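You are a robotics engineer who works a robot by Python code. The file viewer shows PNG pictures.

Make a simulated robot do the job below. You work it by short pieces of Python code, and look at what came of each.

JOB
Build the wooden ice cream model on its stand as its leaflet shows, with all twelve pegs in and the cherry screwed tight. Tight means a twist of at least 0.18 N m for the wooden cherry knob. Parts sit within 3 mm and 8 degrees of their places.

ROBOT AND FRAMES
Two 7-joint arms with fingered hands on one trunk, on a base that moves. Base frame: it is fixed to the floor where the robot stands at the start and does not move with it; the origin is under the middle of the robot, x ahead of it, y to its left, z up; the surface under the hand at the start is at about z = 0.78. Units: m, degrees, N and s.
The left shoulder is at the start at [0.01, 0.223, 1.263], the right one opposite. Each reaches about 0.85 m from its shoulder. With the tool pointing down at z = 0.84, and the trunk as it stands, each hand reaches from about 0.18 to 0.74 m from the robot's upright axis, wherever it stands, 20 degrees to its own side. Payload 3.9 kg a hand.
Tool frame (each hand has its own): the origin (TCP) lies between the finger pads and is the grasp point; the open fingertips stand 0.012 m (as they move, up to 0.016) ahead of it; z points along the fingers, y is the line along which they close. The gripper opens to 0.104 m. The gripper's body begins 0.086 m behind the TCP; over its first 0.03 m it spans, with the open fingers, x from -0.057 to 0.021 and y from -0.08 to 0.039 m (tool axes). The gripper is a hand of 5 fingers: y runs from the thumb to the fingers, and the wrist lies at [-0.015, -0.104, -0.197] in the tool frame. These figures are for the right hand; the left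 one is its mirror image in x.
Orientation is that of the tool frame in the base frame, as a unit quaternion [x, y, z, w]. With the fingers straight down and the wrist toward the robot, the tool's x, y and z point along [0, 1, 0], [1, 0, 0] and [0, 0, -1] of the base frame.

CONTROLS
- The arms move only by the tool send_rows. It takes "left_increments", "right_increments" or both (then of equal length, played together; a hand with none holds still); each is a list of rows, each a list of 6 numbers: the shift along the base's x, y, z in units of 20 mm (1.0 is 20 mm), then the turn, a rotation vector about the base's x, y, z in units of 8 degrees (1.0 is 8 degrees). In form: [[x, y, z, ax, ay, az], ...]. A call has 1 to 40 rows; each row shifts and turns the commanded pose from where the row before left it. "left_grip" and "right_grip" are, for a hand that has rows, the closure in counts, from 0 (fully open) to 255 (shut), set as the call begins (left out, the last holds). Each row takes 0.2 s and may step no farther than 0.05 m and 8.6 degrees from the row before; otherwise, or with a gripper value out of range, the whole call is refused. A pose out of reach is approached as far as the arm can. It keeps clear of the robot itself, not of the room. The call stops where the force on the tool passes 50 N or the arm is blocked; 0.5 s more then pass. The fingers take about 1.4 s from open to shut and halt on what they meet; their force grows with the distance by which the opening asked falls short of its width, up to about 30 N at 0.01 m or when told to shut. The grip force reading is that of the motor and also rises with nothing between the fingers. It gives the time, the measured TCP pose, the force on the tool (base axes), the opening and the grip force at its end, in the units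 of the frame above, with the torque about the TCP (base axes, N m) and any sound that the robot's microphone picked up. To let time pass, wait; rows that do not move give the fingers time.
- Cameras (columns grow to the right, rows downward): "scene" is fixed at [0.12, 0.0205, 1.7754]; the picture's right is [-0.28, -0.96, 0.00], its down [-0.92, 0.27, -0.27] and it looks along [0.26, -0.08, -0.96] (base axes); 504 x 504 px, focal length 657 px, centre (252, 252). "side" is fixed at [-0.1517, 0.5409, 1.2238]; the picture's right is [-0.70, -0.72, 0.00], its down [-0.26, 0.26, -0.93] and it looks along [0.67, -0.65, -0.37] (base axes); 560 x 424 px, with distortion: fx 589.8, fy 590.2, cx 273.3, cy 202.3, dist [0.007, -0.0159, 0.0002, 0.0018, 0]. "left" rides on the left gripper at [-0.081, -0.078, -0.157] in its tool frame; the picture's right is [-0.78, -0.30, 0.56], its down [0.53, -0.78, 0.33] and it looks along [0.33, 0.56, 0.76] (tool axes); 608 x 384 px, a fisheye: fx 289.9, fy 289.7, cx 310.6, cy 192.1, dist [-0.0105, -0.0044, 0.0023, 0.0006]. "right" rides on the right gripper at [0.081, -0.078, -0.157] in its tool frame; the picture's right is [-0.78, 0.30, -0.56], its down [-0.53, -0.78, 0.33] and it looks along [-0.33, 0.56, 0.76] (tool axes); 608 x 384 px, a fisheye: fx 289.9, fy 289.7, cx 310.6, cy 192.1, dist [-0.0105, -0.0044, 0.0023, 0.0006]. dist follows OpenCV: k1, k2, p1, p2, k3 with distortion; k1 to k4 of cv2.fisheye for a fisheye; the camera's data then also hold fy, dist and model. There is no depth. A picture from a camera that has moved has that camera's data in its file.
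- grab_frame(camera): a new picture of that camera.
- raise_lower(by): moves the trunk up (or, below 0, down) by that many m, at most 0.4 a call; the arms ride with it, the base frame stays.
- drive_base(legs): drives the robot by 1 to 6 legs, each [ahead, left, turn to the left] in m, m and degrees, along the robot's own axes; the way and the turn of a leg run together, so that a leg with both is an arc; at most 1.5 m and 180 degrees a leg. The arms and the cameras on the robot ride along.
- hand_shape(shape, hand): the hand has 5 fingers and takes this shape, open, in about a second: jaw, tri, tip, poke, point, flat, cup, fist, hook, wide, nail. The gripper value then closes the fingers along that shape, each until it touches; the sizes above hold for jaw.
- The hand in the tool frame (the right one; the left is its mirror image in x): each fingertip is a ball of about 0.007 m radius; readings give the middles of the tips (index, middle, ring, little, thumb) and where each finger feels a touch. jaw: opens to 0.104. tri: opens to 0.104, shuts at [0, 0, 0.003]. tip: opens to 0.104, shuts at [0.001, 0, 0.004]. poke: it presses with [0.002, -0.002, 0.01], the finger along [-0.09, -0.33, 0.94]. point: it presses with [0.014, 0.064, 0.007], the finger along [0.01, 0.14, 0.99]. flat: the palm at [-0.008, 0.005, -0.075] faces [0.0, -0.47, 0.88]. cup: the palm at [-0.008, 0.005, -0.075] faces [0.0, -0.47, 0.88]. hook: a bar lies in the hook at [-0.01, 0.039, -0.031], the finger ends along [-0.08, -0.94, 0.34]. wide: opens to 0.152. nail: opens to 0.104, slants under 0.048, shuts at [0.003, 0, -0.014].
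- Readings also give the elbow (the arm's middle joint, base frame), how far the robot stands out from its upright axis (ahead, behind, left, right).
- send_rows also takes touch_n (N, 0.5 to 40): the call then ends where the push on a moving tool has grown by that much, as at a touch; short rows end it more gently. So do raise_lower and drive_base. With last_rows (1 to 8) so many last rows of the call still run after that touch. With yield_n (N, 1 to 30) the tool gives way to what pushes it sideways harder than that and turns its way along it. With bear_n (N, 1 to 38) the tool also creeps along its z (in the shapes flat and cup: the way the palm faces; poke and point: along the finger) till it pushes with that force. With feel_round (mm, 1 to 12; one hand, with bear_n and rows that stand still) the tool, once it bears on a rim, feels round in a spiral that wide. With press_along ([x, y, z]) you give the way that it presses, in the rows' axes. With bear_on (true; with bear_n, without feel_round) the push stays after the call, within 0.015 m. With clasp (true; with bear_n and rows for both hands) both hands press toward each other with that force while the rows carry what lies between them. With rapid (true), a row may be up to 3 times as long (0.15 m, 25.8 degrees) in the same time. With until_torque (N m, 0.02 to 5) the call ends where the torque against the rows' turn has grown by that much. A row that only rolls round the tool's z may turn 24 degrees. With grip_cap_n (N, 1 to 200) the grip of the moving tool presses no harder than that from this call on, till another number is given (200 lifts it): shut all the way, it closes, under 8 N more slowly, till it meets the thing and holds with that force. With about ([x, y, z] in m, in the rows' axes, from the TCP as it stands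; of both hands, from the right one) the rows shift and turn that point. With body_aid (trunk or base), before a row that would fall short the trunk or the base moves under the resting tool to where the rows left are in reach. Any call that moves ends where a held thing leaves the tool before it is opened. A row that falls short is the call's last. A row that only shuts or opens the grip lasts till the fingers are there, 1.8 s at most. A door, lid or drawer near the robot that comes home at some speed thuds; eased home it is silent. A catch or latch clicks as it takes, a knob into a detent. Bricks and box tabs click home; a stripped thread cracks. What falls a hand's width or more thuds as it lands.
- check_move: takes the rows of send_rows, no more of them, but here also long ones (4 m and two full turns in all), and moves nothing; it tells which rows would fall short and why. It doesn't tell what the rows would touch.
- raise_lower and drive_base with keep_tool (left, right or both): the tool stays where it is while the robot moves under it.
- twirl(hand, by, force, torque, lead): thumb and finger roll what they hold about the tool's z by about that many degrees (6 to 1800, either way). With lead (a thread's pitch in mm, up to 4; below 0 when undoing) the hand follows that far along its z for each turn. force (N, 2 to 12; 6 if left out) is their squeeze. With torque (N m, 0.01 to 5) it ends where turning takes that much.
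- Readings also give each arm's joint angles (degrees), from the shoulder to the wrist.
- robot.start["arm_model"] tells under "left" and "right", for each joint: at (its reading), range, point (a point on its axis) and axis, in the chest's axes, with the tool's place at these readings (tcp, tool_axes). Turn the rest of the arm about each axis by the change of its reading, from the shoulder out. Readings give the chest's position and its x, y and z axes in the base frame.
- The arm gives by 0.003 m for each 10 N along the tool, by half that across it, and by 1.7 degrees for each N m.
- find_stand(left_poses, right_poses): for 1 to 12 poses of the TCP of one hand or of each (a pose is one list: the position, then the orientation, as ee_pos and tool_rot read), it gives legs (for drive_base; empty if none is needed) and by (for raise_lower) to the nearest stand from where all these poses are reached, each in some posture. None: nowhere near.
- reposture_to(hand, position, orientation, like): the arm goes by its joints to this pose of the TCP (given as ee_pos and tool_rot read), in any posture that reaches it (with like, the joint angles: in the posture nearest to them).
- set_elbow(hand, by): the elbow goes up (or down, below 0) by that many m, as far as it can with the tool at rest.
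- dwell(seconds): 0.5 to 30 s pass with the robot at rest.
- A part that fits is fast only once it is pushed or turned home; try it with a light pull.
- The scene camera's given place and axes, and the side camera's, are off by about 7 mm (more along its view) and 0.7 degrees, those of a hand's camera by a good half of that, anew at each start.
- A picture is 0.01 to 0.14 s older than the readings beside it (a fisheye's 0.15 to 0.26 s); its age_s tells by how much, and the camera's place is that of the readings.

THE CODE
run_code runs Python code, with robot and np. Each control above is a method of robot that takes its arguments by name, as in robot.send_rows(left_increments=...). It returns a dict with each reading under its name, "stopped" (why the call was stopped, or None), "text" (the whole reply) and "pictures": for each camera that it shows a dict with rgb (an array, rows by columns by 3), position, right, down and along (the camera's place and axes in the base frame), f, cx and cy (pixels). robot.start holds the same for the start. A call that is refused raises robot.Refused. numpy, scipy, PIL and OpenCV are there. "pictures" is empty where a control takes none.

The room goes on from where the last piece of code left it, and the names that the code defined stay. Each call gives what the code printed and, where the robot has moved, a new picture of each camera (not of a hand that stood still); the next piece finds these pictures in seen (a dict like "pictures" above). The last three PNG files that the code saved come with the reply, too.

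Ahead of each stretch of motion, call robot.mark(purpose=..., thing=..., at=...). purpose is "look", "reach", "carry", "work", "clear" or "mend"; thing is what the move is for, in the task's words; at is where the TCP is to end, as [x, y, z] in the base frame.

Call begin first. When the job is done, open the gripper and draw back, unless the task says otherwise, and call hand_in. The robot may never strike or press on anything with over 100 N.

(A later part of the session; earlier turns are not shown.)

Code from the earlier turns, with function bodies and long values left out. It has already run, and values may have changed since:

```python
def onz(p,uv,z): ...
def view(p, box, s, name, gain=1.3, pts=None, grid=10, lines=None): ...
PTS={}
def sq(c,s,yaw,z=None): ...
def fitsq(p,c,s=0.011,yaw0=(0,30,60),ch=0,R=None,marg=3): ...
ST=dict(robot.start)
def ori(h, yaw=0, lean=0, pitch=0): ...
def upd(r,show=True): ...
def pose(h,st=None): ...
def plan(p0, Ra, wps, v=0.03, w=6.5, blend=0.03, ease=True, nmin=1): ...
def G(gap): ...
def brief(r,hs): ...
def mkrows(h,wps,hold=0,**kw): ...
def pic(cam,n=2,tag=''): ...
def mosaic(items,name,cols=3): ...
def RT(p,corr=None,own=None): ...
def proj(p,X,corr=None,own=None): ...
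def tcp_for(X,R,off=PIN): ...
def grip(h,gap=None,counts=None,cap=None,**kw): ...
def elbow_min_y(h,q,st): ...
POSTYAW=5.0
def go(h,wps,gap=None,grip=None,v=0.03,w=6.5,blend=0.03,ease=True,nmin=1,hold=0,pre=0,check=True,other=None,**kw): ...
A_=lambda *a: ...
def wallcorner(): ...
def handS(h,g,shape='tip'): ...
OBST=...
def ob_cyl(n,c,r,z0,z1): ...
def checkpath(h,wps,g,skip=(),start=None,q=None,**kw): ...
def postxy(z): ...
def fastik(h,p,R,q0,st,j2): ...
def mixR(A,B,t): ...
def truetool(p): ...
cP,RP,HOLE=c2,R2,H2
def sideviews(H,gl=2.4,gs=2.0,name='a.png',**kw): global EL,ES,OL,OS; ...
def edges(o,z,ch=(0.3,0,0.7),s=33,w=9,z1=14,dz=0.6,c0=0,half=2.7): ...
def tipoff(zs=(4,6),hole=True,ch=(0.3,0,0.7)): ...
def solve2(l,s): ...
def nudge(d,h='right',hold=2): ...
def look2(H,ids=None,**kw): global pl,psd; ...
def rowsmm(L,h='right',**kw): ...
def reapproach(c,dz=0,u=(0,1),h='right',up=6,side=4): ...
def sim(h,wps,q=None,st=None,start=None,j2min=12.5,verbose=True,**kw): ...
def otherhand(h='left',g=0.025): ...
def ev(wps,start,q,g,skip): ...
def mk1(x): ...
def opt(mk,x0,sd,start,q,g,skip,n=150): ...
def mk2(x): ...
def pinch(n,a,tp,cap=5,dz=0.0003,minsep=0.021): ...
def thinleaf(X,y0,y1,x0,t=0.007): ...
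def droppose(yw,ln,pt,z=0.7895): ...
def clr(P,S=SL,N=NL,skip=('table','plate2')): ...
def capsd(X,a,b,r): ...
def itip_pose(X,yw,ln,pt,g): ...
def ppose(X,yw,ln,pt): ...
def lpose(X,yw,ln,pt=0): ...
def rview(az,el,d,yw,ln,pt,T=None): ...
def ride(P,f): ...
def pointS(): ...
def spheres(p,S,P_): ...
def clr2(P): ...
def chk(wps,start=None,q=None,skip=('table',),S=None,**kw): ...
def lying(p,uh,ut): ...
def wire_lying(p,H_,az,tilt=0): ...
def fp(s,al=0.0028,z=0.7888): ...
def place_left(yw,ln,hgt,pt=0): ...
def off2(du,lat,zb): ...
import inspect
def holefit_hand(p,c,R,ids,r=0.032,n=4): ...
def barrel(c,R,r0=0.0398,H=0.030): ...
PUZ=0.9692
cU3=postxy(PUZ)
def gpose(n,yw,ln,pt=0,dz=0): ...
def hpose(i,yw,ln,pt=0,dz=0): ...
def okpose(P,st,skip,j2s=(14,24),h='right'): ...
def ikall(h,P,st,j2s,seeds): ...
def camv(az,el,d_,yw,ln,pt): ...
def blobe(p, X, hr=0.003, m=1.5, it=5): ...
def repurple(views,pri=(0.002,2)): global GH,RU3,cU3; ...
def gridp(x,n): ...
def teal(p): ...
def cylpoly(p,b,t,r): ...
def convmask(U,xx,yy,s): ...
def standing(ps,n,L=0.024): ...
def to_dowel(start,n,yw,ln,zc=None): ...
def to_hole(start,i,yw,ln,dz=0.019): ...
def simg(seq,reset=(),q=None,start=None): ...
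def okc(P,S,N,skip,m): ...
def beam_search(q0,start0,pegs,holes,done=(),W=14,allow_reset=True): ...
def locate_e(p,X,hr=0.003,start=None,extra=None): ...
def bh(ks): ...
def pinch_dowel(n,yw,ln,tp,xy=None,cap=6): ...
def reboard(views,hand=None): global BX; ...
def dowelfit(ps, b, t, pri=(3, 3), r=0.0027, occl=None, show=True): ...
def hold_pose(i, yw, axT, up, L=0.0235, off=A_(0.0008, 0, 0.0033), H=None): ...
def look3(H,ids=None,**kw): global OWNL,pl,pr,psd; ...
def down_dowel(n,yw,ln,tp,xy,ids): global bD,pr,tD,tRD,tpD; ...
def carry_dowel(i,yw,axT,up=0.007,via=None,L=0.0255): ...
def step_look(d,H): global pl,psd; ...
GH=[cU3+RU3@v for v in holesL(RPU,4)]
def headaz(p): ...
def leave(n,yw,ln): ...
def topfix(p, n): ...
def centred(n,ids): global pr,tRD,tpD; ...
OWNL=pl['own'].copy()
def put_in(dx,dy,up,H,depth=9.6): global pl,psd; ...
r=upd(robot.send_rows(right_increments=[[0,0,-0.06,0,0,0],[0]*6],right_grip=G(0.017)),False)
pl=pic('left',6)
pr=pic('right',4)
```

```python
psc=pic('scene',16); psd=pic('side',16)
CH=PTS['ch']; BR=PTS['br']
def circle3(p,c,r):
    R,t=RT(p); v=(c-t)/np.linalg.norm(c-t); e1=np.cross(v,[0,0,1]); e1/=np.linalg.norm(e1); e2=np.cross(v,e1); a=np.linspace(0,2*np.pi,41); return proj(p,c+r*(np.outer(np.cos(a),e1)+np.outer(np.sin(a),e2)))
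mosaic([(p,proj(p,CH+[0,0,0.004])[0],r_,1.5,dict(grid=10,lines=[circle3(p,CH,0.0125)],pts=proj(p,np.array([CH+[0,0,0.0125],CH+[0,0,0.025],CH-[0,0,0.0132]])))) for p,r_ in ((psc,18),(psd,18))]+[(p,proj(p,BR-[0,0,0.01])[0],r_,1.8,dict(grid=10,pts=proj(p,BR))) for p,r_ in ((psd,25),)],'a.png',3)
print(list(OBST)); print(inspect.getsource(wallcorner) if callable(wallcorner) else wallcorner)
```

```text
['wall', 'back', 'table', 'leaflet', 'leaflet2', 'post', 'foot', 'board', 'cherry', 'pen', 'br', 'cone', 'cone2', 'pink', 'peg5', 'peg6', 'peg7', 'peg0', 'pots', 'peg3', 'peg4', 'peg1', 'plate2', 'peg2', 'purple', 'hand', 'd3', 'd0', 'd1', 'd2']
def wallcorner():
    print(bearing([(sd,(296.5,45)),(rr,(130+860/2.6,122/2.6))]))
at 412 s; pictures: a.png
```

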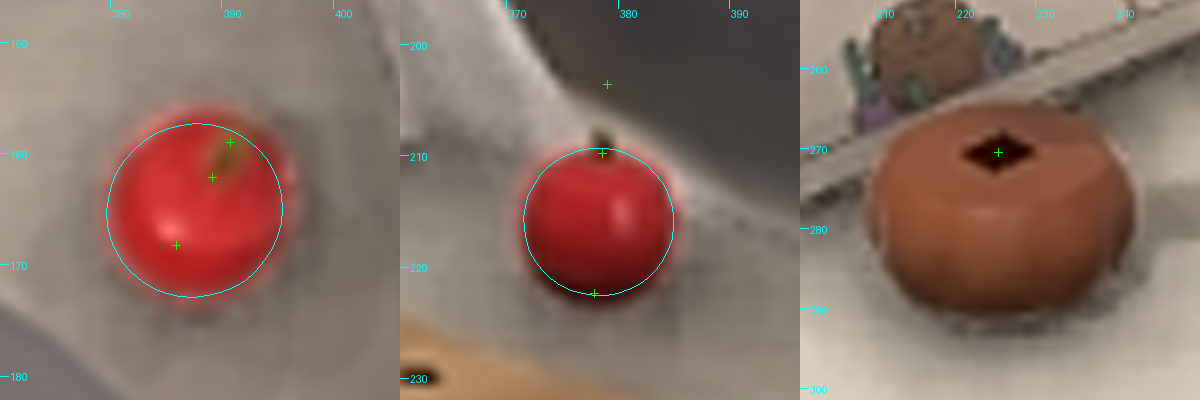

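```python
SC,NC=handS('right',0.036); gs=('cherry','plate2','table')
out=[]
for yw in range(-150,-99,5):
    for ln in (0,2,4,6,8,10):
        for pt in (0,-2,-4,-6):
            R=ori('right',yw,ln,pt); P=(tcp_for(CH+[0,0,0.0005],R),R); c=clr(P,SC,NC,gs)
            if c[0]<0.0045: continue
            q=fastik('right',P[0],P[1],[45,14,-5,40,-25,-92,110],ST,15)
            if q is None or q[3]<14: continue
            out.append((np.hypot(ln,pt),yw,ln,pt,round(float(c[0])*1e3,1),c[1],c[2],np.round(q)))
out.sort(key=lambda o:o[0])
for o in out[:25]: print(o)
X=np.array([[0.453,y,0.83] for y in (-0.33,-0.34,-0.35)]); print(OBST['wall'](X))
view(psc,(340,60,470,270),5,'a.png',1.5,grid=20,lines=[proj(psc,np.array([[x,-0.353,0.7786] for x in (0.29,0.5)]))])
```

```text
(np.float64(2.0), -140, 2, 0, 6.1, 'wall', 'index', array([ 52.,  15.,   1.,  23., -23., -97., 128.]))
(np.float64(2.8284271247461903), -135, 2, -2, 5.1, 'wall', 'index', array([ 50.,  15.,  -2.,  26., -22., -98., 125.]))
(np.float64(4.0), -145, 4, 0, 9.1, 'wall', 'cam', array([ 55.,  15.,   1.,  17., -22., -96., 134.]))
(np.float64(4.0), -140, 4, 0, 7.2, 'wall', 'index', array([ 49.,  15.,   0.,  28., -22., -98., 129.]))
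(np.float64(4.0), -135, 4, 0, 5.1, 'wall', 'index', array([ 45.,  15.,  -0.,  35., -22., -99., 124.]))
(np.float64(4.47213595499958), -140, 4, -2, 8.1, 'wall', 'index', array([ 52.,  15.,  -4.,  22., -20., -97., 131.]))
(np.float64(4.47213595499958), -135, 2, -4, 5.9, 'leaflet', 'cam', array([ 53.,  15.,  -7.,  20., -19., -96., 127.]))
(np.float64(4.47213595499958), -135, 4, -2, 6.1, 'wall', 'index', array([ 47.,  15.,  -3.,  31., -22., -99., 125.]))
(np.float64(4.47213595499958), -130, 2, -4, 4.5, 'wall', 'index', array([ 48.,  15.,  -5.,  31., -22., -98., 121.]))
(np.float64(5.656854249492381), -135, 4, -4, 7.1, 'wall', 'index', array([ 50.,  15.,  -7.,  27., -20., -98., 127.]))
(np.float64(5.656854249492381), -130, 4, -4, 5.4, 'wall', 'index', array([ 45.,  15.,  -5.,  35., -23., -99., 122.]))
(np.float64(6.0), -145, 6, 0, 10.6, 'wall', 'index', array([ 51.,  15.,  -1.,  24., -21., -98., 135.]))
(np.float64(6.0), -140, 6, 0, 8.2, 'wall', 'index', array([ 47.,  15.,  -1.,  32., -21., -99., 130.]))
(np.float64(6.0), -135, 6, 0, 6.1, 'wall', 'index', array([  43.,   15.,   -1.,   39.,  -22., -100.,  125.]))
(np.float64(6.324555320336759), -145, 6, -2, 11.4, 'wall', 'index', array([ 56.,  15.,  -7.,  15., -17., -95., 137.]))
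(np.float64(6.324555320336759), -140, 6, -2, 9.1, 'wall', 'index', array([ 49.,  15.,  -4.,  28., -20., -99., 131.]))
(np.float64(6.324555320336759), -135, 6, -2, 7.1, 'wall', 'index', array([ 45.,  15.,  -3.,  35., -22., -99., 126.]))
(np.float64(6.324555320336759), -130, 6, -2, 5.2, 'wall', 'index', array([ 42.,  15.,  -3.,  41., -23., -99., 121.]))
(np.float64(7.211102550927978), -140, 6, -4, 10.0, 'wall', 'index', array([ 52.,  15.,  -9.,  21., -18., -97., 133.]))
(np.float64(7.211102550927978), -135, 4, -6, 5.5, 'leaflet', 'cam', array([ 53.,  15., -13.,  20., -16., -97., 129.]))
(np.float64(7.211102550927978), -135, 6, -4, 8.1, 'wall', 'index', array([ 47.,  15.,  -6.,  31., -21., -99., 128.]))
(np.float64(7.211102550927978), -130, 4, -6, 6.5, 'wall', 'index', array([ 47.,  15.,  -8.,  31., -21., -99., 124.]))
(np.float64(7.211102550927978), -130, 6, -4, 6.3, 'wall', 'index', array([ 43.,  15.,  -5.,  39., -23., -99., 123.]))
(np.float64(7.211102550927978), -125, 4, -6, 5.1, 'wall', 'index', array([ 43.,  15.,  -7.,  39., -24., -99., 118.]))
(np.float64(7.211102550927978), -125, 6, -4, 4.7, 'wall', 'index', array([ 40.,  15.,  -4.,  44., -25., -99., 118.]))
[0.023 0.013 0.003]
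at 412 s; pictures: a.png
```

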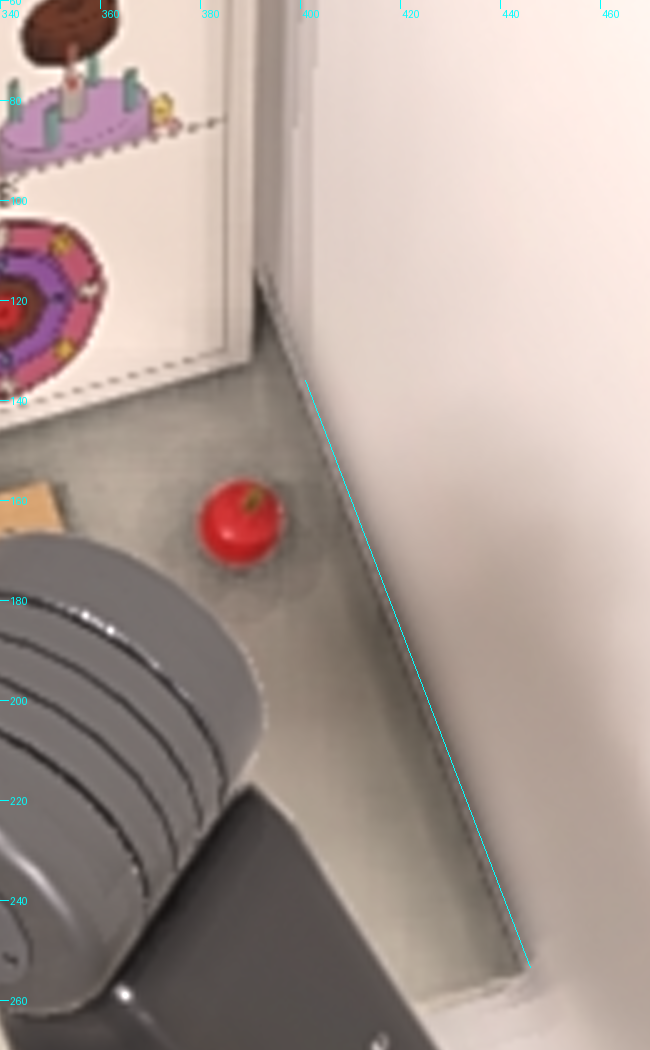

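```python
OBST.pop('hand',None)
pc,Rc=pose('right'); RC=ori('right',-138,4,0); PC=(tcp_for(CH+[0,0,0.0005],RC),RC)
def rp(x,y,z,yw,ln,pt=0): return (A_(x,y,z),ori('right',yw,ln,pt))
for name,wr in dict(a=[(pc+[-0.002,0,0.035],Rc),rp(0.345,-0.06,1.035,15,8),rp(0.385,-0.15,0.99,-40,12),rp(0.425,-0.24,0.91,-100,10),rp(0.447,-0.295,0.865,-132,6),(PC[0]+[-0.001,0.004,0.042],RC)],
                    b=[(pc+[-0.002,0,0.035],Rc),rp(0.35,-0.07,1.035,10,12),rp(0.39,-0.16,0.96,-40,18),rp(0.425,-0.24,0.88,-100,14),rp(0.447,-0.295,0.855,-132,7),(PC[0]+[-0.001,0.004,0.042],RC)]).items():
    print(name); q,o=checkpath('right',wr[:2],0.017,v=0.006,w=3,blend=0.008)
    q,o=checkpath('right',wr+[PC],0.036,skip=('cherry','table','d2','post'),v=0.008,w=3,blend=0.008); print(np.round([x[0] for x in o[::12]]))
print('LEFT')
SB,NB=handS('left',0.066)
for ln in (16,22,28):
    Bk=lpose((BR[0],BR[1],0.7945),-43.3,ln); Bh=lpose(postxy(1.03),-39,ln); Bp=lpose(postxy(0.9852),-39,ln)
    print(ln,clr(Bk,SB,NB,('br','plate2')),clr(Bp,SB,NB,('br','plate2')))
    wl=[(Bk[0]+[0,0,0.05],mixR(pose('left')[1],Bk[1],0.9)),(Bk[0]+[0,0,0.035],Bk[1]),Bk]
    q,o=checkpath('left',wl,0.066,skip=('br','table'),v=0.006,w=3,blend=0.01)
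    q,o=checkpath('left',[(Bk[0]+[0,0,0.06],Bk[1]),(A_(0.455,0.06,0.99),Bk[1]),(A_(0.41,0.02,1.05),Bh[1]),(Bh[0]+[0,0,0.01],Bh[1]),Bp],0.046,skip=('br','table'),q=q,start=Bk,v=0.006,blend=0.012)
```

```text
a
sim end q [  18.   36.   -4.  134.   48. -100.   23.] elbow [ 0.08  -0.253  1.015] | min elbow edge y -0.327 at x 0.08 min wrist y -0.128 limit margin [ 82  55 140  10 105  15 149]
   clear: [('d2', 4.1, 'ttip', 0), ('post', 4.2, 'itip', 0), ('purple', 11.0, 'ttip', 0)]
sim end q [ 63.  29. -90.  31.  64. -91. 147.] elbow [ 0.242 -0.208  1.129] | min elbow edge y -0.398 at x 0.10 min wrist y -0.218 limit margin [ 78  52  54  10 100  12  16]
   clear: [('wall', -39.1, 'arm', 43), ('d1', 9.0, 'index', 0)]
[[  16.   32.   -7.  126.   57.  -94.   -5.]
 [  18.   34.   -3.  133.   49. -100.   19.]
 [  12.   35.   -3.  133.   27. -100.   44.]
 [  22.   52.  -28.  125.   22. -101.   92.]
 [  58.   57.  -76.  105.   38. -103.  137.]
 [  70.   46.  -92.   72.   59. -100.  155.]
 [  63.   30.  -90.   32.   64.  -91.  148.]]
b
sim end q [  16.   34.    1.  132.   48. -100.   25.] elbow [ 0.073 -0.246  1.007] | min elbow edge y -0.319 at x 0.07 min wrist y -0.143 limit margin [ 82  55 140  12 105  15 147]
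   clear: [('d2', 4.1, 'ttip', 0), ('post', 4.2, 'itip', 0), ('purple', 11.0, 'ttip', 0)]
sim end q [ 50.   7.  33.  31. -56. -93. 119.] elbow [ 0.238 -0.113  1.068] | min elbow edge y -0.317 at x 0.07 min wrist y -0.218 limit margin [ 70  25 114  12 105   7  53]
   clear: [('wall', 6.3, 'index', 72), ('d1', 9.0, 'index', 0)]
[[  16.   32.   -7.  126.   57.  -94.   -5.]
 [  17.   32.   -0.  131.   51. -100.   17.]
 [   7.   29.    4.  131.   28.  -95.   38.]
 [   6.   20.    3.  123.   -0.  -95.   59.]
 [  14.   11.    1.  105.  -26. -101.   81.]
 [  32.    7.    9.   72.  -38. -107.  103.]
 [  50.    7.   33.   31.  -56.  -93.  119.]]
LEFT
16 (np.float64(-0.00507511585761362), 'leaflet', 'curled') (np.float64(0.008672883187156873), 'purple', 'ttip')
sim end q [  70.    2. -114.   55.   99.  -19.   10.] elbow [0.284 0.378 1.143] | min elbow edge y 0.310 at x 0.28 min wrist y 0.172 limit margin [ 95  25  31  44  38  73 150]
   clear: [('leaflet', -5.1, 'curled', 19)]
sim end q [ 102.    0. -119.   94.   63.  -30.   83.] elbow [0.302 0.366 1.319] | min elbow edge y 0.295 at x 0.30 min wrist y 0.101 limit margin [61 23 28 48 66 84 89]
   clear: [('leaflet', -3.6, 'curled', 0), ('purple', 8.7, 'ttip', 66)]
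22 (np.float64(-0.010524485149283959), 'leaflet', 'curled') (np.float64(0.008649028698196733), 'purple', 'ttip')
sim end q [  64.    4. -103.   50.  108.  -25.   -7.] elbow [0.273 0.384 1.117] | min elbow edge y 0.323 at x 0.27 min wrist y 0.186 limit margin [100  27  41  44  38  73 150]
   clear: [('leaflet', -10.5, 'curled', 17)]
sim end q [  99.    3. -119.   93.   65.  -25.   80.] elbow [0.304 0.381 1.307] | min elbow edge y 0.311 at x 0.30 min wrist y 0.116 limit margin [63 26 28 49 56 87 92]
   clear: [('leaflet', -9.1, 'curled', 0), ('purple', 8.6, 'ttip', 66), ('d1', 11.7, 'thumb', 66), ('d0', 11.9, 'index', 66)]
28 (np.float64(-0.01574079475902173), 'leaflet', 'curled') (np.float64(0.008618063315001263), 'purple', 'ttip')
sim end q [ 60.   3. -94.  44. 115. -31. -19.] elbow [0.263 0.381 1.099] | min elbow edge y 0.327 at x 0.26 min wrist y 0.200 limit margin [104  26  49  42  38  72 150]
   clear: [('leaflet', -15.7, 'curled', 17)]
sim end q [  97.    5. -119.   92.   69.  -20.   77.] elbow [0.305 0.394 1.295] | min elbow edge y 0.324 at x 0.31 min wrist y 0.130 limit margin [66 27 28 43 49 84 95]
   clear: [('leaflet', -14.3, 'curled', 0), ('purple', 8.6, 'ttip', 66), ('d1', 10.0, 'thumb', 66), ('d0', 10.5, 'index', 66)]
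at 412 s; pictures: none, as the robot has not moved
```

```python
SB,NB=handS('left',0.058)
print([(z,float(np.round(0.5+OBST['leaflet'](np.array([[0.5,0.05,z]]))[0],4))) for z in (0.785,0.8,0.83,0.87,0.95)])
def clr_each(P,S,N,keys):
    X=S[:,:3]@P[1].T+P[0]; o=[]
    for k in keys:
        d=OBST[k](X)-S[:,3]; o.append((k[:4],round(float(d.min())*1e3,1),str(N[d.argmin()])[:4]))
    return o
for pt in (0,-5,-10):
  for ln in (0,6,12):
    print(pt,ln,[(yw,)+(lambda c:(round(float(c[0])*1e3),c[1][:4],c[2][:3]))(clr(lpose((BR[0],BR[1],0.7945),yw,ln,pt),SB,NB,('br','plate2','table'))) for yw in (-110,-90,-75,-58,-45,-35,-28,-15,0)])
```

```text
[(0.785, 0.5101), (0.8, 0.5175), (0.83, 0.5322), (0.87, 0.5519), (0.95, 0.5912)]
0 0 [(-110, 24, 'leaf', 'cur'), (-90, 17, 'leaf', 'cur'), (-75, 14, 'leaf', 'cur'), (-58, 10, 'leaf', 'cur'), (-45, -1, 'peg2', 'cam'), (-35, -13, 'purp', 'cam'), (-28, -26, 'purp', 'cam'), (-15, -26, 'purp', 'cam'), (0, -26, 'purp', 'cam')]
0 6 [(-110, 18, 'leaf', 'cur'), (-90, 11, 'leaf', 'cur'), (-75, 7, 'leaf', 'cur'), (-58, 3, 'leaf', 'cur'), (-45, 4, 'leaf', 'cur'), (-35, -1, 'peg2', 'cam'), (-28, -12, 'purp', 'cam'), (-15, -23, 'd1', 'cam'), (0, -18, 'purp', 'cam')]
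0 12 [(-110, 12, 'leaf', 'cur'), (-90, 4, 'leaf', 'cur'), (-75, 0, 'leaf', 'cur'), (-58, -3, 'leaf', 'cur'), (-45, -2, 'leaf', 'cur'), (-35, 1, 'leaf', 'cur'), (-28, 4, 'leaf', 'cur'), (-15, -11, 'purp', 'cam'), (0, -13, 'purp', 'cam')]
-5 0 [(-110, 23, 'leaf', 'tti'), (-90, 18, 'leaf', 'cur'), (-75, 16, 'leaf', 'cur'), (-58, 14, 'leaf', 'cur'), (-45, 8, 'pink', 'cam'), (-35, -5, 'peg3', 'cam'), (-28, -16, 'peg3', 'cam'), (-15, -34, 'purp', 'cam'), (0, -34, 'purp', 'cam')]
-5 6 [(-110, 17, 'leaf', 'cur'), (-90, 11, 'leaf', 'cur'), (-75, 9, 'leaf', 'cur'), (-58, 7, 'leaf', 'cur'), (-45, 8, 'leaf', 'cur'), (-35, 2, 'peg2', 'cam'), (-28, -6, 'peg2', 'cam'), (-15, -26, 'purp', 'cam'), (0, -27, 'post', 'cam')]
-5 12 [(-110, 10, 'leaf', 'cur'), (-90, 5, 'leaf', 'cur'), (-75, 2, 'leaf', 'cur'), (-58, 0, 'leaf', 'cur'), (-45, 2, 'leaf', 'cur'), (-35, 6, 'leaf', 'cur'), (-28, 4, 'peg2', 'cam'), (-15, -13, 'purp', 'cam'), (0, -21, 'purp', 'cam')]
-10 0 [(-110, 22, 'leaf', 'tti'), (-90, 18, 'leaf', 'cur'), (-75, 18, 'leaf', 'cur'), (-58, 17, 'leaf', 'cur'), (-45, 15, 'pink', 'cam'), (-35, -4, 'pink', 'cam'), (-28, -16, 'peg3', 'cam'), (-15, -29, 'purp', 'cam'), (0, -37, 'purp', 'cam')]
-10 6 [(-110, 15, 'leaf', 'cur'), (-90, 12, 'leaf', 'cur'), (-75, 11, 'leaf', 'cur'), (-58, 10, 'leaf', 'cur'), (-45, 12, 'leaf', 'cur'), (-35, 9, 'pink', 'cam'), (-28, -1, 'pink', 'cam'), (-15, -20, 'purp', 'cam'), (0, -36, 'purp', 'cam')]
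-10 12 [(-110, 7, 'leaf', 'pal'), (-90, 5, 'leaf', 'cur'), (-75, 4, 'leaf', 'cur'), (-58, 3, 'leaf', 'cur'), (-45, 6, 'leaf', 'cur'), (-35, 10, 'leaf', 'cur'), (-28, 10, 'peg2', 'cam'), (-15, -6, 'peg2', 'cam'), (0, -30, 'purp', 'cam')]
at 412 s; pictures: none, as the robot has not moved
```

```python
Bk=lpose((BR[0],BR[1],0.7945),-54,1); print(clr_each(Bk,SB,NB,('leaflet','pink','peg2','peg3','purple','d1','table')))
wl=[(A_(0.458,0.05,0.862),mixR(pose('left')[1],Bk[1],0.55)),(Bk[0]+[0,0,0.034],Bk[1])]
q,o=checkpath('left',wl+[Bk],0.058,skip=('br','table'),v=0.004,w=2,blend=0.01)
Bh=lpose(postxy(1.03),-49.7,1); Bp=lpose(postxy(0.9852),-49.7,1)
q,o=checkpath('left',[(Bk[0]+[0,0,0.06],Bk[1]),(A_(0.458,0.055,0.99),Bk[1]),(A_(0.41,0.02,1.05),Bh[1]),(Bh[0]+[0,0,0.01],Bh[1]),Bp],0.046,skip=('br','table'),q=q,start=Bk,v=0.006,blend=0.012)
wr=[(pc+[-0.002,0,0.035],Rc),rp(0.35,-0.07,1.035,10,12),rp(0.39,-0.16,0.96,-40,18),rp(0.425,-0.24,0.88,-100,14),rp(0.447,-0.293,0.857,-132,7),(PC[0]+[-0.001,0.004,0.042],RC)]
rr_=mkrows('right',wr,v=0.022,w=7.8,blend=0.008); print(len(rr_))
c=robot.check_move(right_increments=rr_); print(c['text'][:600])
# hand to hand
pR=plan(pc,Rc,wr,v=0.022,w=7.8,blend=0.008); n_=len(pR); pre=12; pL=[pose('left')]*pre+plan(*pose('left'),wl,v=0.03,nmin=12); pL+= [pL[-1]]*(n_-len(pL))
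dm=[]
for (p1_,R1_),(p2_,R2_) in zip(pR,pL):
    X=SC[:,:3]@R1_.T+p1_; Y=SB[:,:3]@R2_.T+p2_; dm.append((np.linalg.norm(X[:,None]-Y[None],axis=2)-SC[:,3][:,None]-SB[:,3][None]).min())
print(np.round(np.array(dm)*1e3).astype(int))
```

```text
[('leaf', 8.5, 'curl'), ('pink', 18.9, 'cam'), ('peg2', 14.3, 'cam'), ('peg3', 32.2, 'cam'), ('purp', 26.0, 'cam'), ('d1', 32.4, 'cam'), ('tabl', 8.6, 'ttip')]
sim end q [  76.   -2. -124.   59.   79.  -18.   23.] elbow [0.292 0.356 1.17 ] | min elbow edge y 0.284 at x 0.29 min wrist y 0.145 limit margin [ 90  21  23  44  38  72 146]
   clear: [('leaflet', 8.5, 'curled', 33)]
sim end q [ 102.   -4. -116.   93.   64.  -39.   66.] elbow [0.299 0.343 1.321] | min elbow edge y 0.274 at x 0.30 min wrist y 0.072 limit margin [ 62  19  24  50  81  74 106]
   clear: [('d1', 7.1, 'ttip', 66), ('d3', 7.2, 'index', 66), ('purple', 8.7, 'ttip', 66), ('leaflet', 10.0, 'curled', 0), ('post', 10.5, 'curled', 66)]
27
every row is in reach
right fingertips at the last pose, as now bent (base frame): [[0.44, -0.316, 0.833], [0.446, -0.295, 0.888], [0.438, -0.279, 0.894], [0.431, -0.27, 0.898], [0.463, -0.295, 0.834]]
[110 111 120 132 146 160 168 167 167 169 173 178 178 181 182 179 180 165 151 142 140 150 165 174 187 196 201]
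at 412 s; pictures: scene, side
```

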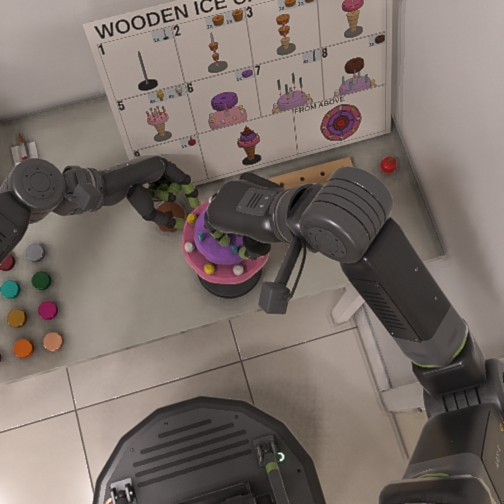

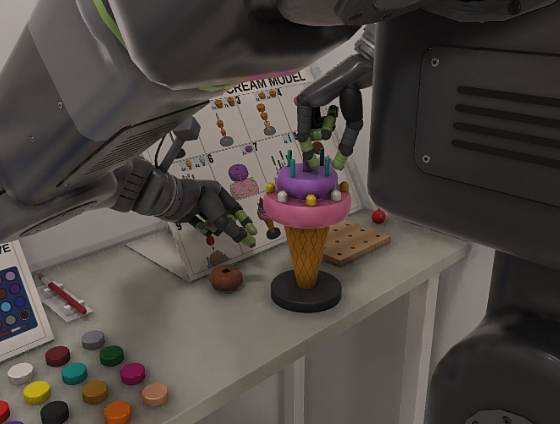

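```python
wr1=[(A_(0.3365,-0.0245,1.016),Rc),rp(0.338,-0.075,1.014,14,15),rp(0.385,-0.16,0.945,-42,20)]
q,o=checkpath('right',wr1,0.017,v=0.004,w=2,blend=0.004); print(np.round([x[0] for x in o[::8]]))
wr2=[rp(0.425,-0.24,0.875,-100,14),rp(0.447,-0.293,0.855,-132,7),(PC[0]+[-0.001,0.004,0.042],RC)]
q,o=checkpath('right',wr2+[PC],0.036,skip=('cherry','table'),q=q,start=wr1[-1],v=0.008,w=3,blend=0.008); print(np.round([x[0] for x in o[::8]]))
robot.mark(purpose='reach',thing='cherry',at=PC[0].tolist())
go('right',wr1,v=0.016,w=7.5,blend=0.004)
print(elbow_min_y('right',np.array(ST['right_joint angles'],float),ST))
```

```text
sim end q [  1.  17.   8. 127.   7. -89.  48.] elbow [ 0.005 -0.164  0.951] | min elbow edge y -0.313 at x 0.07 min wrist y -0.166 limit margin [ 67  40 138  12 105  18 124]
   clear: [('d2', 4.1, 'ttip', 0), ('post', 4.2, 'itip', 0), ('purple', 10.0, 'ttip', 0)]
[[ 16.  32.  -7. 126.  57. -94.  -5.]
 [ 18.  33.  -5. 128.  59. -97.   0.]
 [ 13.  32.   2. 130.  55. -97.  10.]
 [  8.  31.   7. 131.  49. -96.  19.]
 [  4.  28.   9. 132.  38. -93.  27.]
 [  2.  24.   9. 131.  26. -91.  35.]
 [  1.  20.   9. 128.  13. -90.  44.]]
sim end q [ 50.   7.  33.  31. -56. -93. 119.] elbow [ 0.238 -0.113  1.068] | min elbow edge y -0.230 at x 0.01 min wrist y -0.218 limit margin [ 68  25 114  18 107   7  53]
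   clear: [('wall', 6.3, 'index', 39)]
[[   2.   17.    8.  126.    6.  -90.   49.]
 [   6.   12.    4.  117.  -14.  -94.   66.]
 [  14.   11.    1.  102.  -26. -101.   85.]
 [  26.   11.    2.   82.  -31. -108.  101.]
 [  46.    2.   31.   49.  -57. -100.  109.]]
t 414.9 right [ 0.3827 -0.1602  0.9455] yaw/lean/pitch [-41.55  19.85   0.04] F [-0.8, -0.7, 0.2] T [0.01, -0.02, 0.01] gap 0.0185 gf 0.0 
   q [1.3, 17.2, 8.5, 127.2, 7.2, -89.9, 48.1] elbow [0.0064, -0.1646, 0.9554] stopped None
   > right joints allow a turn about the tool's z of: [50.0, -250.0]
   > stops so far: 1
-0.23219010892998604
at 415 s; pictures: scene, right, side
```

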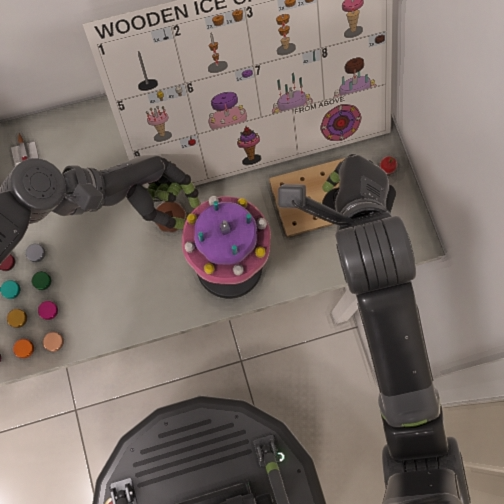

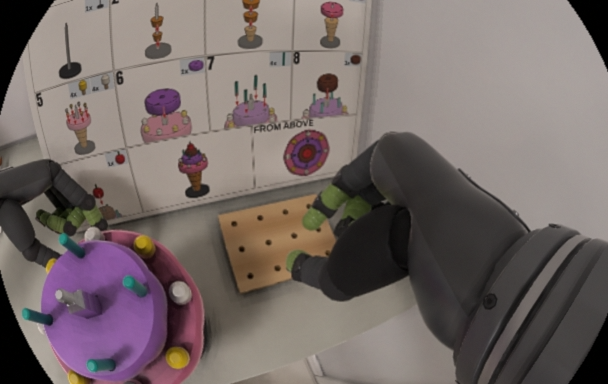

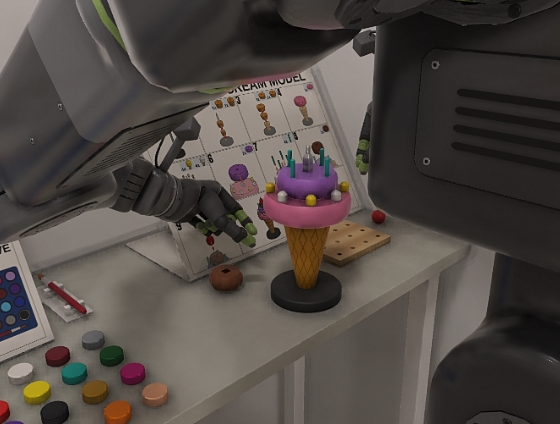

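```python
pl=pic('left',10); pl['own']=OWNL; psd=pic('side',12); psc=pic('scene',12); pr=pic('right',8)
DW=[]
for i in range(4):
    DW.append(dowelfit([pl,psc] if i in(0,1) else ([psd,psc] if i==2 else [pl,psd,psc]),GH[i],GH[i]+[0,0,0.0232],pri=(0.6,1.2),show=False))
print('az',[round(float(np.degrees(np.arctan2(*((b_+t_)/2-cU3)[[1,0]])))-90*i+(360 if i>1 else 0),1) for i,(b_,t_) in enumerate(DW)])
print('pink az',headaz(psc))
def studlines(p): 
    return [np.vstack([U:=cylpoly(p,postxy(0.9935),postxy(1.0045),0.0025),U[:1]])]+[proj(p,postxy(z)+sq([0,0,0],0.01,POSTYAW)) for z in (0.9692,0.987)]
mosaic([(p,proj(p,postxy(0.988))[0],r_,1.5,dict(grid=10,lines=studlines(p))) for p,r_ in ((pl,45),(psd,22),(psc,16))],'a.png',3)
PL_stud=pl; PSD_stud=psd; PSC_stud=psc
view(pl,(400,40,608,260),4,'b.png',1.6,grid=20)
```

```text
foot [ 0.3994 -0.0162  0.9693] top [ 0.3993 -0.0161  0.9928] len 23.5 tilt xy [-0.4  0.4]
foot [0.3648 0.0132 0.9698] top [0.3645 0.0131 0.9928] len 22.9 tilt xy [-0.6 -0.3]
foot [ 0.3365 -0.0228  0.9697] top [ 0.3368 -0.0229  0.9923] len 22.6 tilt xy [ 0.8 -0.1]
foot [ 0.3709 -0.0523  0.9693] top [ 0.3713 -0.0517  0.9924] len 23.1 tilt xy [0.9 1.6]
az [5.9, 6.2, 6.4, 5.1]
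pink az [2.9 3.4 2.6 1.2]
at 415 s; pictures: a.png, b.png
```

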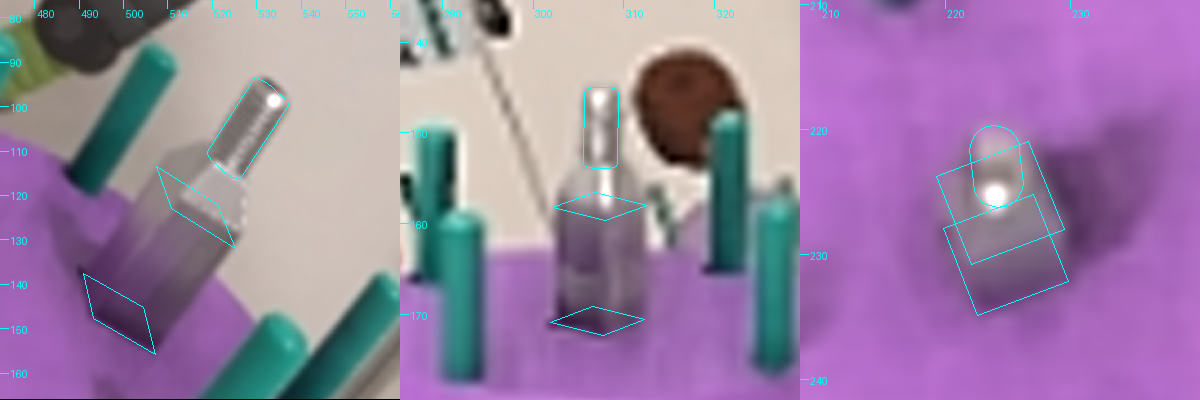

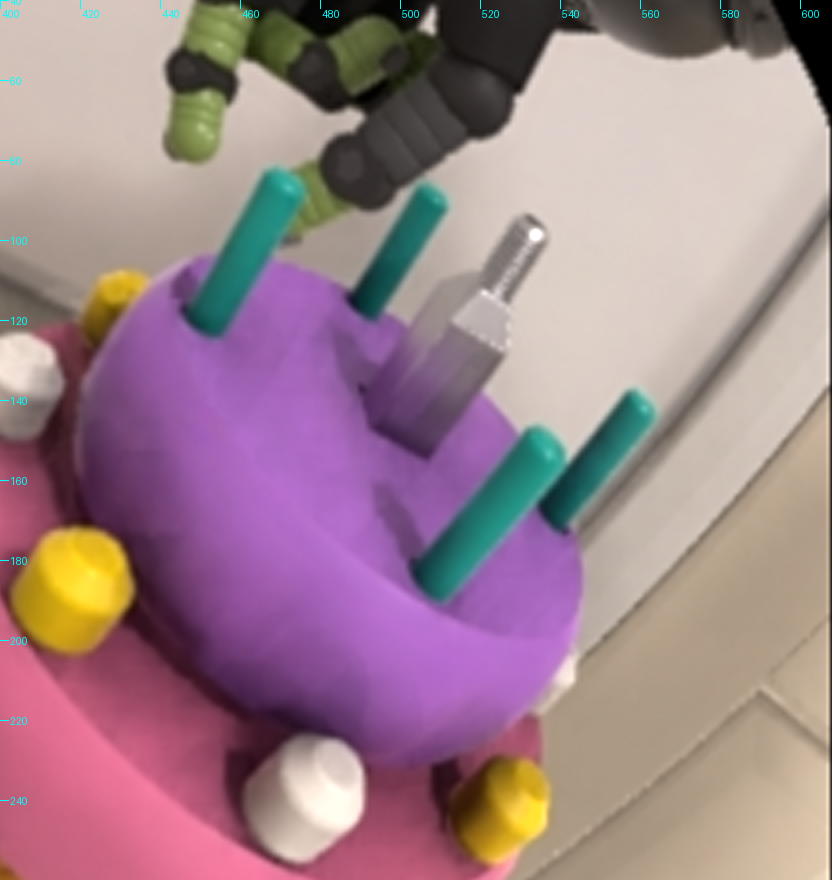

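```python
robot.mark(purpose='reach',thing='brown top',at=Bk[0].tolist())
q,o=checkpath('right',wr2,0.036,skip=('table',),v=0.008,w=3,blend=0.008)
go('right',wr2,gap=0.036,v=0.02,w=7,blend=0.008,hold=2,other=dict(wps=wl,grip=G(0.058),blend=0.01))
pl=pic('left',8); pr=pic('right',8); psd=pic('side',6); psc=pic('scene',6)
u=proj(pl,BR)[0]; view(pl,(u[0]-130,u[1]-110,u[0]+130,u[1]+110),4,'a.png',1.5,pts=proj(pl,BR),grid=20)
view(pr,(0,0,608,384),1.6,'b.png',1.4,grid=0,lines=[circle3(pr,CH,0.013),proj(pr,np.array([[x,-0.353,0.7786] for x in np.linspace(0.29,0.55,12)]))])
```

```text
sim end q [  49.    3.   33.   44.  -57. -100.  112.] elbow [ 0.233 -0.095  1.059] | min elbow edge y -0.230 at x 0.01 min wrist y -0.214 limit margin [ 68  25 114  17 106   7  60]
   clear: [('wall', 10.3, 'index', 34)]
t 419.4 right [ 0.4528 -0.3043  0.8362] yaw/lean/pitch [-138.17    3.72   -0.47] F [-0.8, -0.4, 0.3] T [-0.02, 0.04, -0.01] gap 0.0359 gf 0.0 
   q [46.1, 10.3, 13.1, 43.0, -37.0, -105.8, 118.1] elbow [0.2208, -0.1254, 1.0563] stopped None
t 419.4 left [0.4668 0.0523 0.8318] yaw/lean/pitch [-54.     0.98  -0.04] F [0.1, -0.8, 0.9] T [0.01, -0.03, 0.02] gap 0.0573 gf 0.1 
   q [78.6, 2.0, -119.3, 65.8, 73.5, -22.7, 26.9] elbow [0.2966, 0.3758, 1.1886] stopped None
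   > left_mean force: [-0.21, 0.0, -0.06]
   > right_mean force: [-0.04, 0.31, -0.16]
   > left joints allow a turn about the tool's z of: [0.0, 0.0]
   > right joints allow a turn about the tool's z of: [20.0, -230.0]
   > stops so far: 1
at 419 s; pictures: scene, right, left, side, a.png, b.png
```

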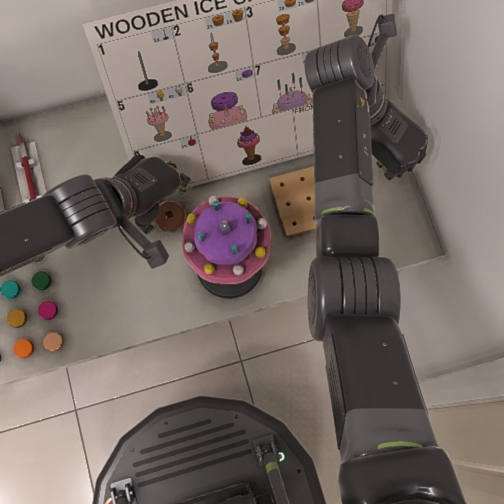

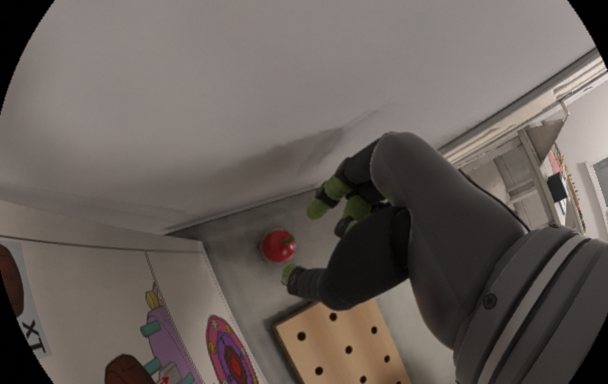

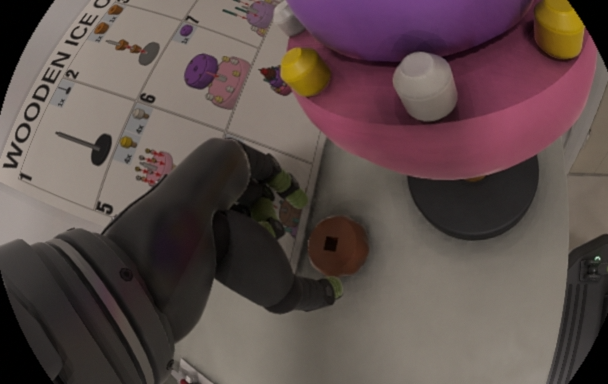

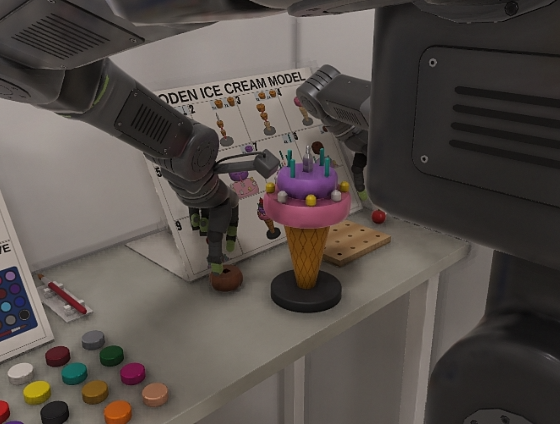

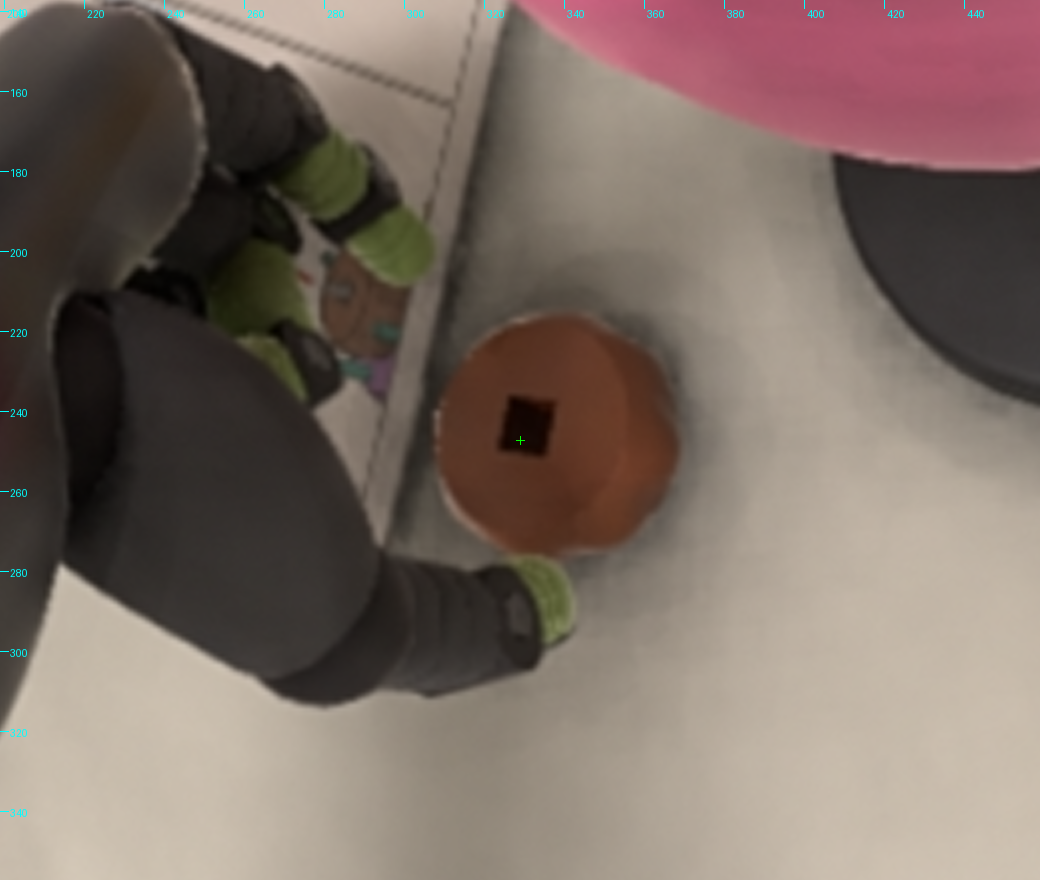

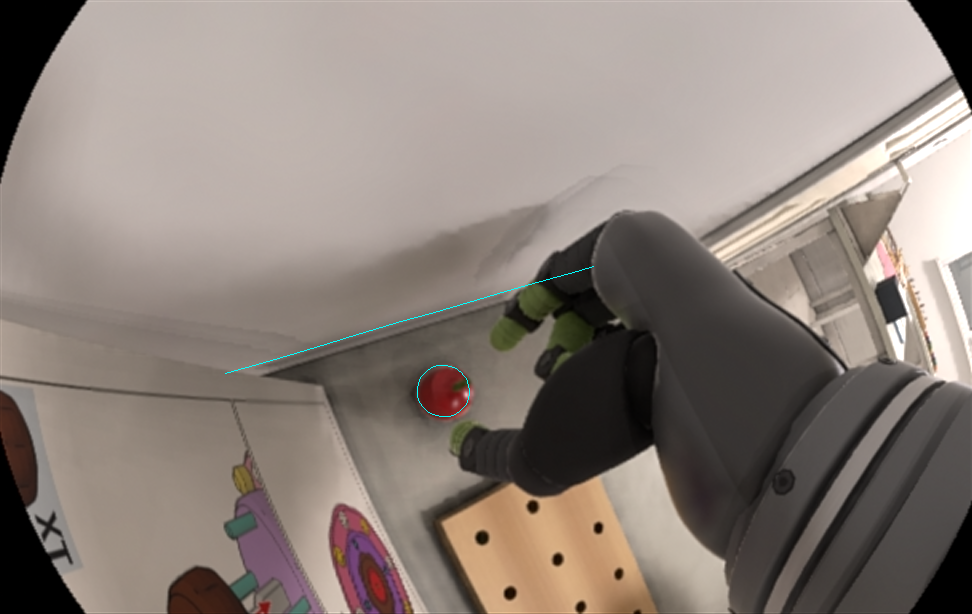

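```python
pl['own']=np.zeros(6)
fs=fitsq(psc,BR,0.0106,yaw0=(0,)); print('scene',fs)
c1=np.ravel(onz(pl,(330.7,243.6),BR[2])); fl=fitsq(pl,c1,0.0106,yaw0=(0,)); print('left',fl)
# the left camera's own place from the heads that it sees close by
print('hand error (true-read) about',(fs[0]-fl[0])*1e3, 'tool from camera',(truetool(pl)[0]-pose('left')[0])*1e3)
tp,tR=truetool(pl)
d=tcp_for(A_(fl[0][0],fl[0][1],0.7945),tR,A_(0,0,0.0036))-tp; print('move',d*1e3)
view(pl,(0,0,608,384),1.6,'a.png',1.3,grid=0,pts=proj(pl,np.array([[h_[0],h_[1],0.9535] for h_ in HOLE[:4]])),lines=[proj(pl,postxy(0.7935)+0.052*np.stack([np.cos(np.linspace(0,6.3,40)),np.sin(np.linspace(0,6.3,40)),np.zeros(40)],1))])
```

```text
scene (array([0.4673, 0.0498, 0.8051]), np.float64(10.330514475945392), np.float64(5.97319677190022), np.float64(0.4968620140294897), np.float64(4.568453050637574))
left (array([0.4668, 0.0471, 0.8051]), np.float64(10.580180249306853), np.float64(-0.5513972105598768), np.float64(0.9118790454807552), np.float64(2.1152039102016555))
hand error (true-read) about [0.5556 2.6597 0.    ] tool from camera [ 1.9582 -2.8487 -1.2452]
move [ -1.9434  -2.3208 -32.4554]
at 419 s; pictures: a.png
```

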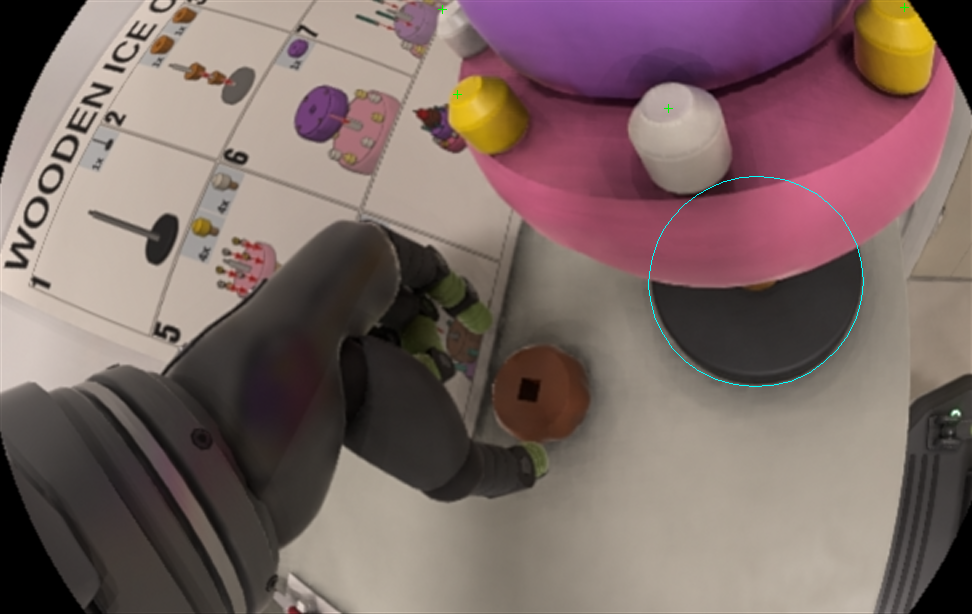

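```python
pc,Rc=pose('left')
r=go('left',[(pc+d*[1,1,0]+[0,0,-0.012],Rc),(pc+d,Rc)],v=0.0055,blend=0.003,ease=False,touch_n=4)
assert r['stopped'] is None
r=grip('left',counts=255,cap=7)
T=np.array(r['left_fingertips']); print(np.linalg.norm(T[0]-T[4]))
pl=pic('left',8); pl['own']=np.zeros(6); tp,tR=truetool(pl)
X0=tp+tR@A_(0,0,0.0036); X0[2]=BR[2]+(tp[2]-(0.7945+0.0036)); u=proj(pl,X0)[0]
fl=fitsq(pl,X0,0.0106,yaw0=(0,)); print(fl, tR.T@(fl[0]-tp))
view(pl,(u[0]-80,u[1]-70,u[0]+80,u[1]+70),6,'a.png',1.6,pts=proj(pl,fl[0]),grid=20)
```

```text
t 421.2 left [0.4653 0.0476 0.8001] yaw/lean/pitch [-54.     0.98  -0.04] F [0.5, 0.5, 0.3] T [0.03, 0.01, 0.01] gap 0.0573 gf 0.0 
   q [74.0, 0.6, -118.2, 60.9, 72.9, -21.7, 23.8] elbow [0.288, 0.367, 1.1595] stopped None
   > left joints allow a turn about the tool's z of: [0.0, 0.0]
   > stops so far: 1
t 422.5 left [0.4658 0.0485 0.7988] yaw/lean/pitch [-54.     0.98  -0.04] F [-0.7, -0.3, -0.2] T [-0.01, -0.05, 0.0] gap 0.0445 gf 7.1 
   q [73.9, 0.5, -118.2, 60.7, 72.9, -21.6, 23.7] elbow [0.29, 0.3707, 1.1589] stopped None
   > left_mean force: [0.09, -0.07, -0.04]
   > left_touch: [[0.0, 0.0238, 0.0042], -, -, -, [-0.0002, -0.0253, 0.0022]]
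   > right_mean force: [-0.19, 0.02, -0.08]
   > left joints allow a turn about the tool's z of: [0.0, 0.0]
   > stops so far: 1
   tips [[0.0003, 0.0295, 0.0034], [0.0092, -0.0032, -0.0518], [0.0247, -0.0067, -0.0582], [0.0357, -0.0082, -0.066], [-0.0007, -0.0305, 0.0032]]
0.06000866604083113
(array([0.4662, 0.0485, 0.807 ]), np.float64(10.270302031389848), np.float64(-0.12852541517132465), np.float64(0.9753574455831825), np.float64(1.966133543968054)) [ 0.0004 -0.0008 -0.007 ]
at 423 s; pictures: scene, left, side, a.png
```

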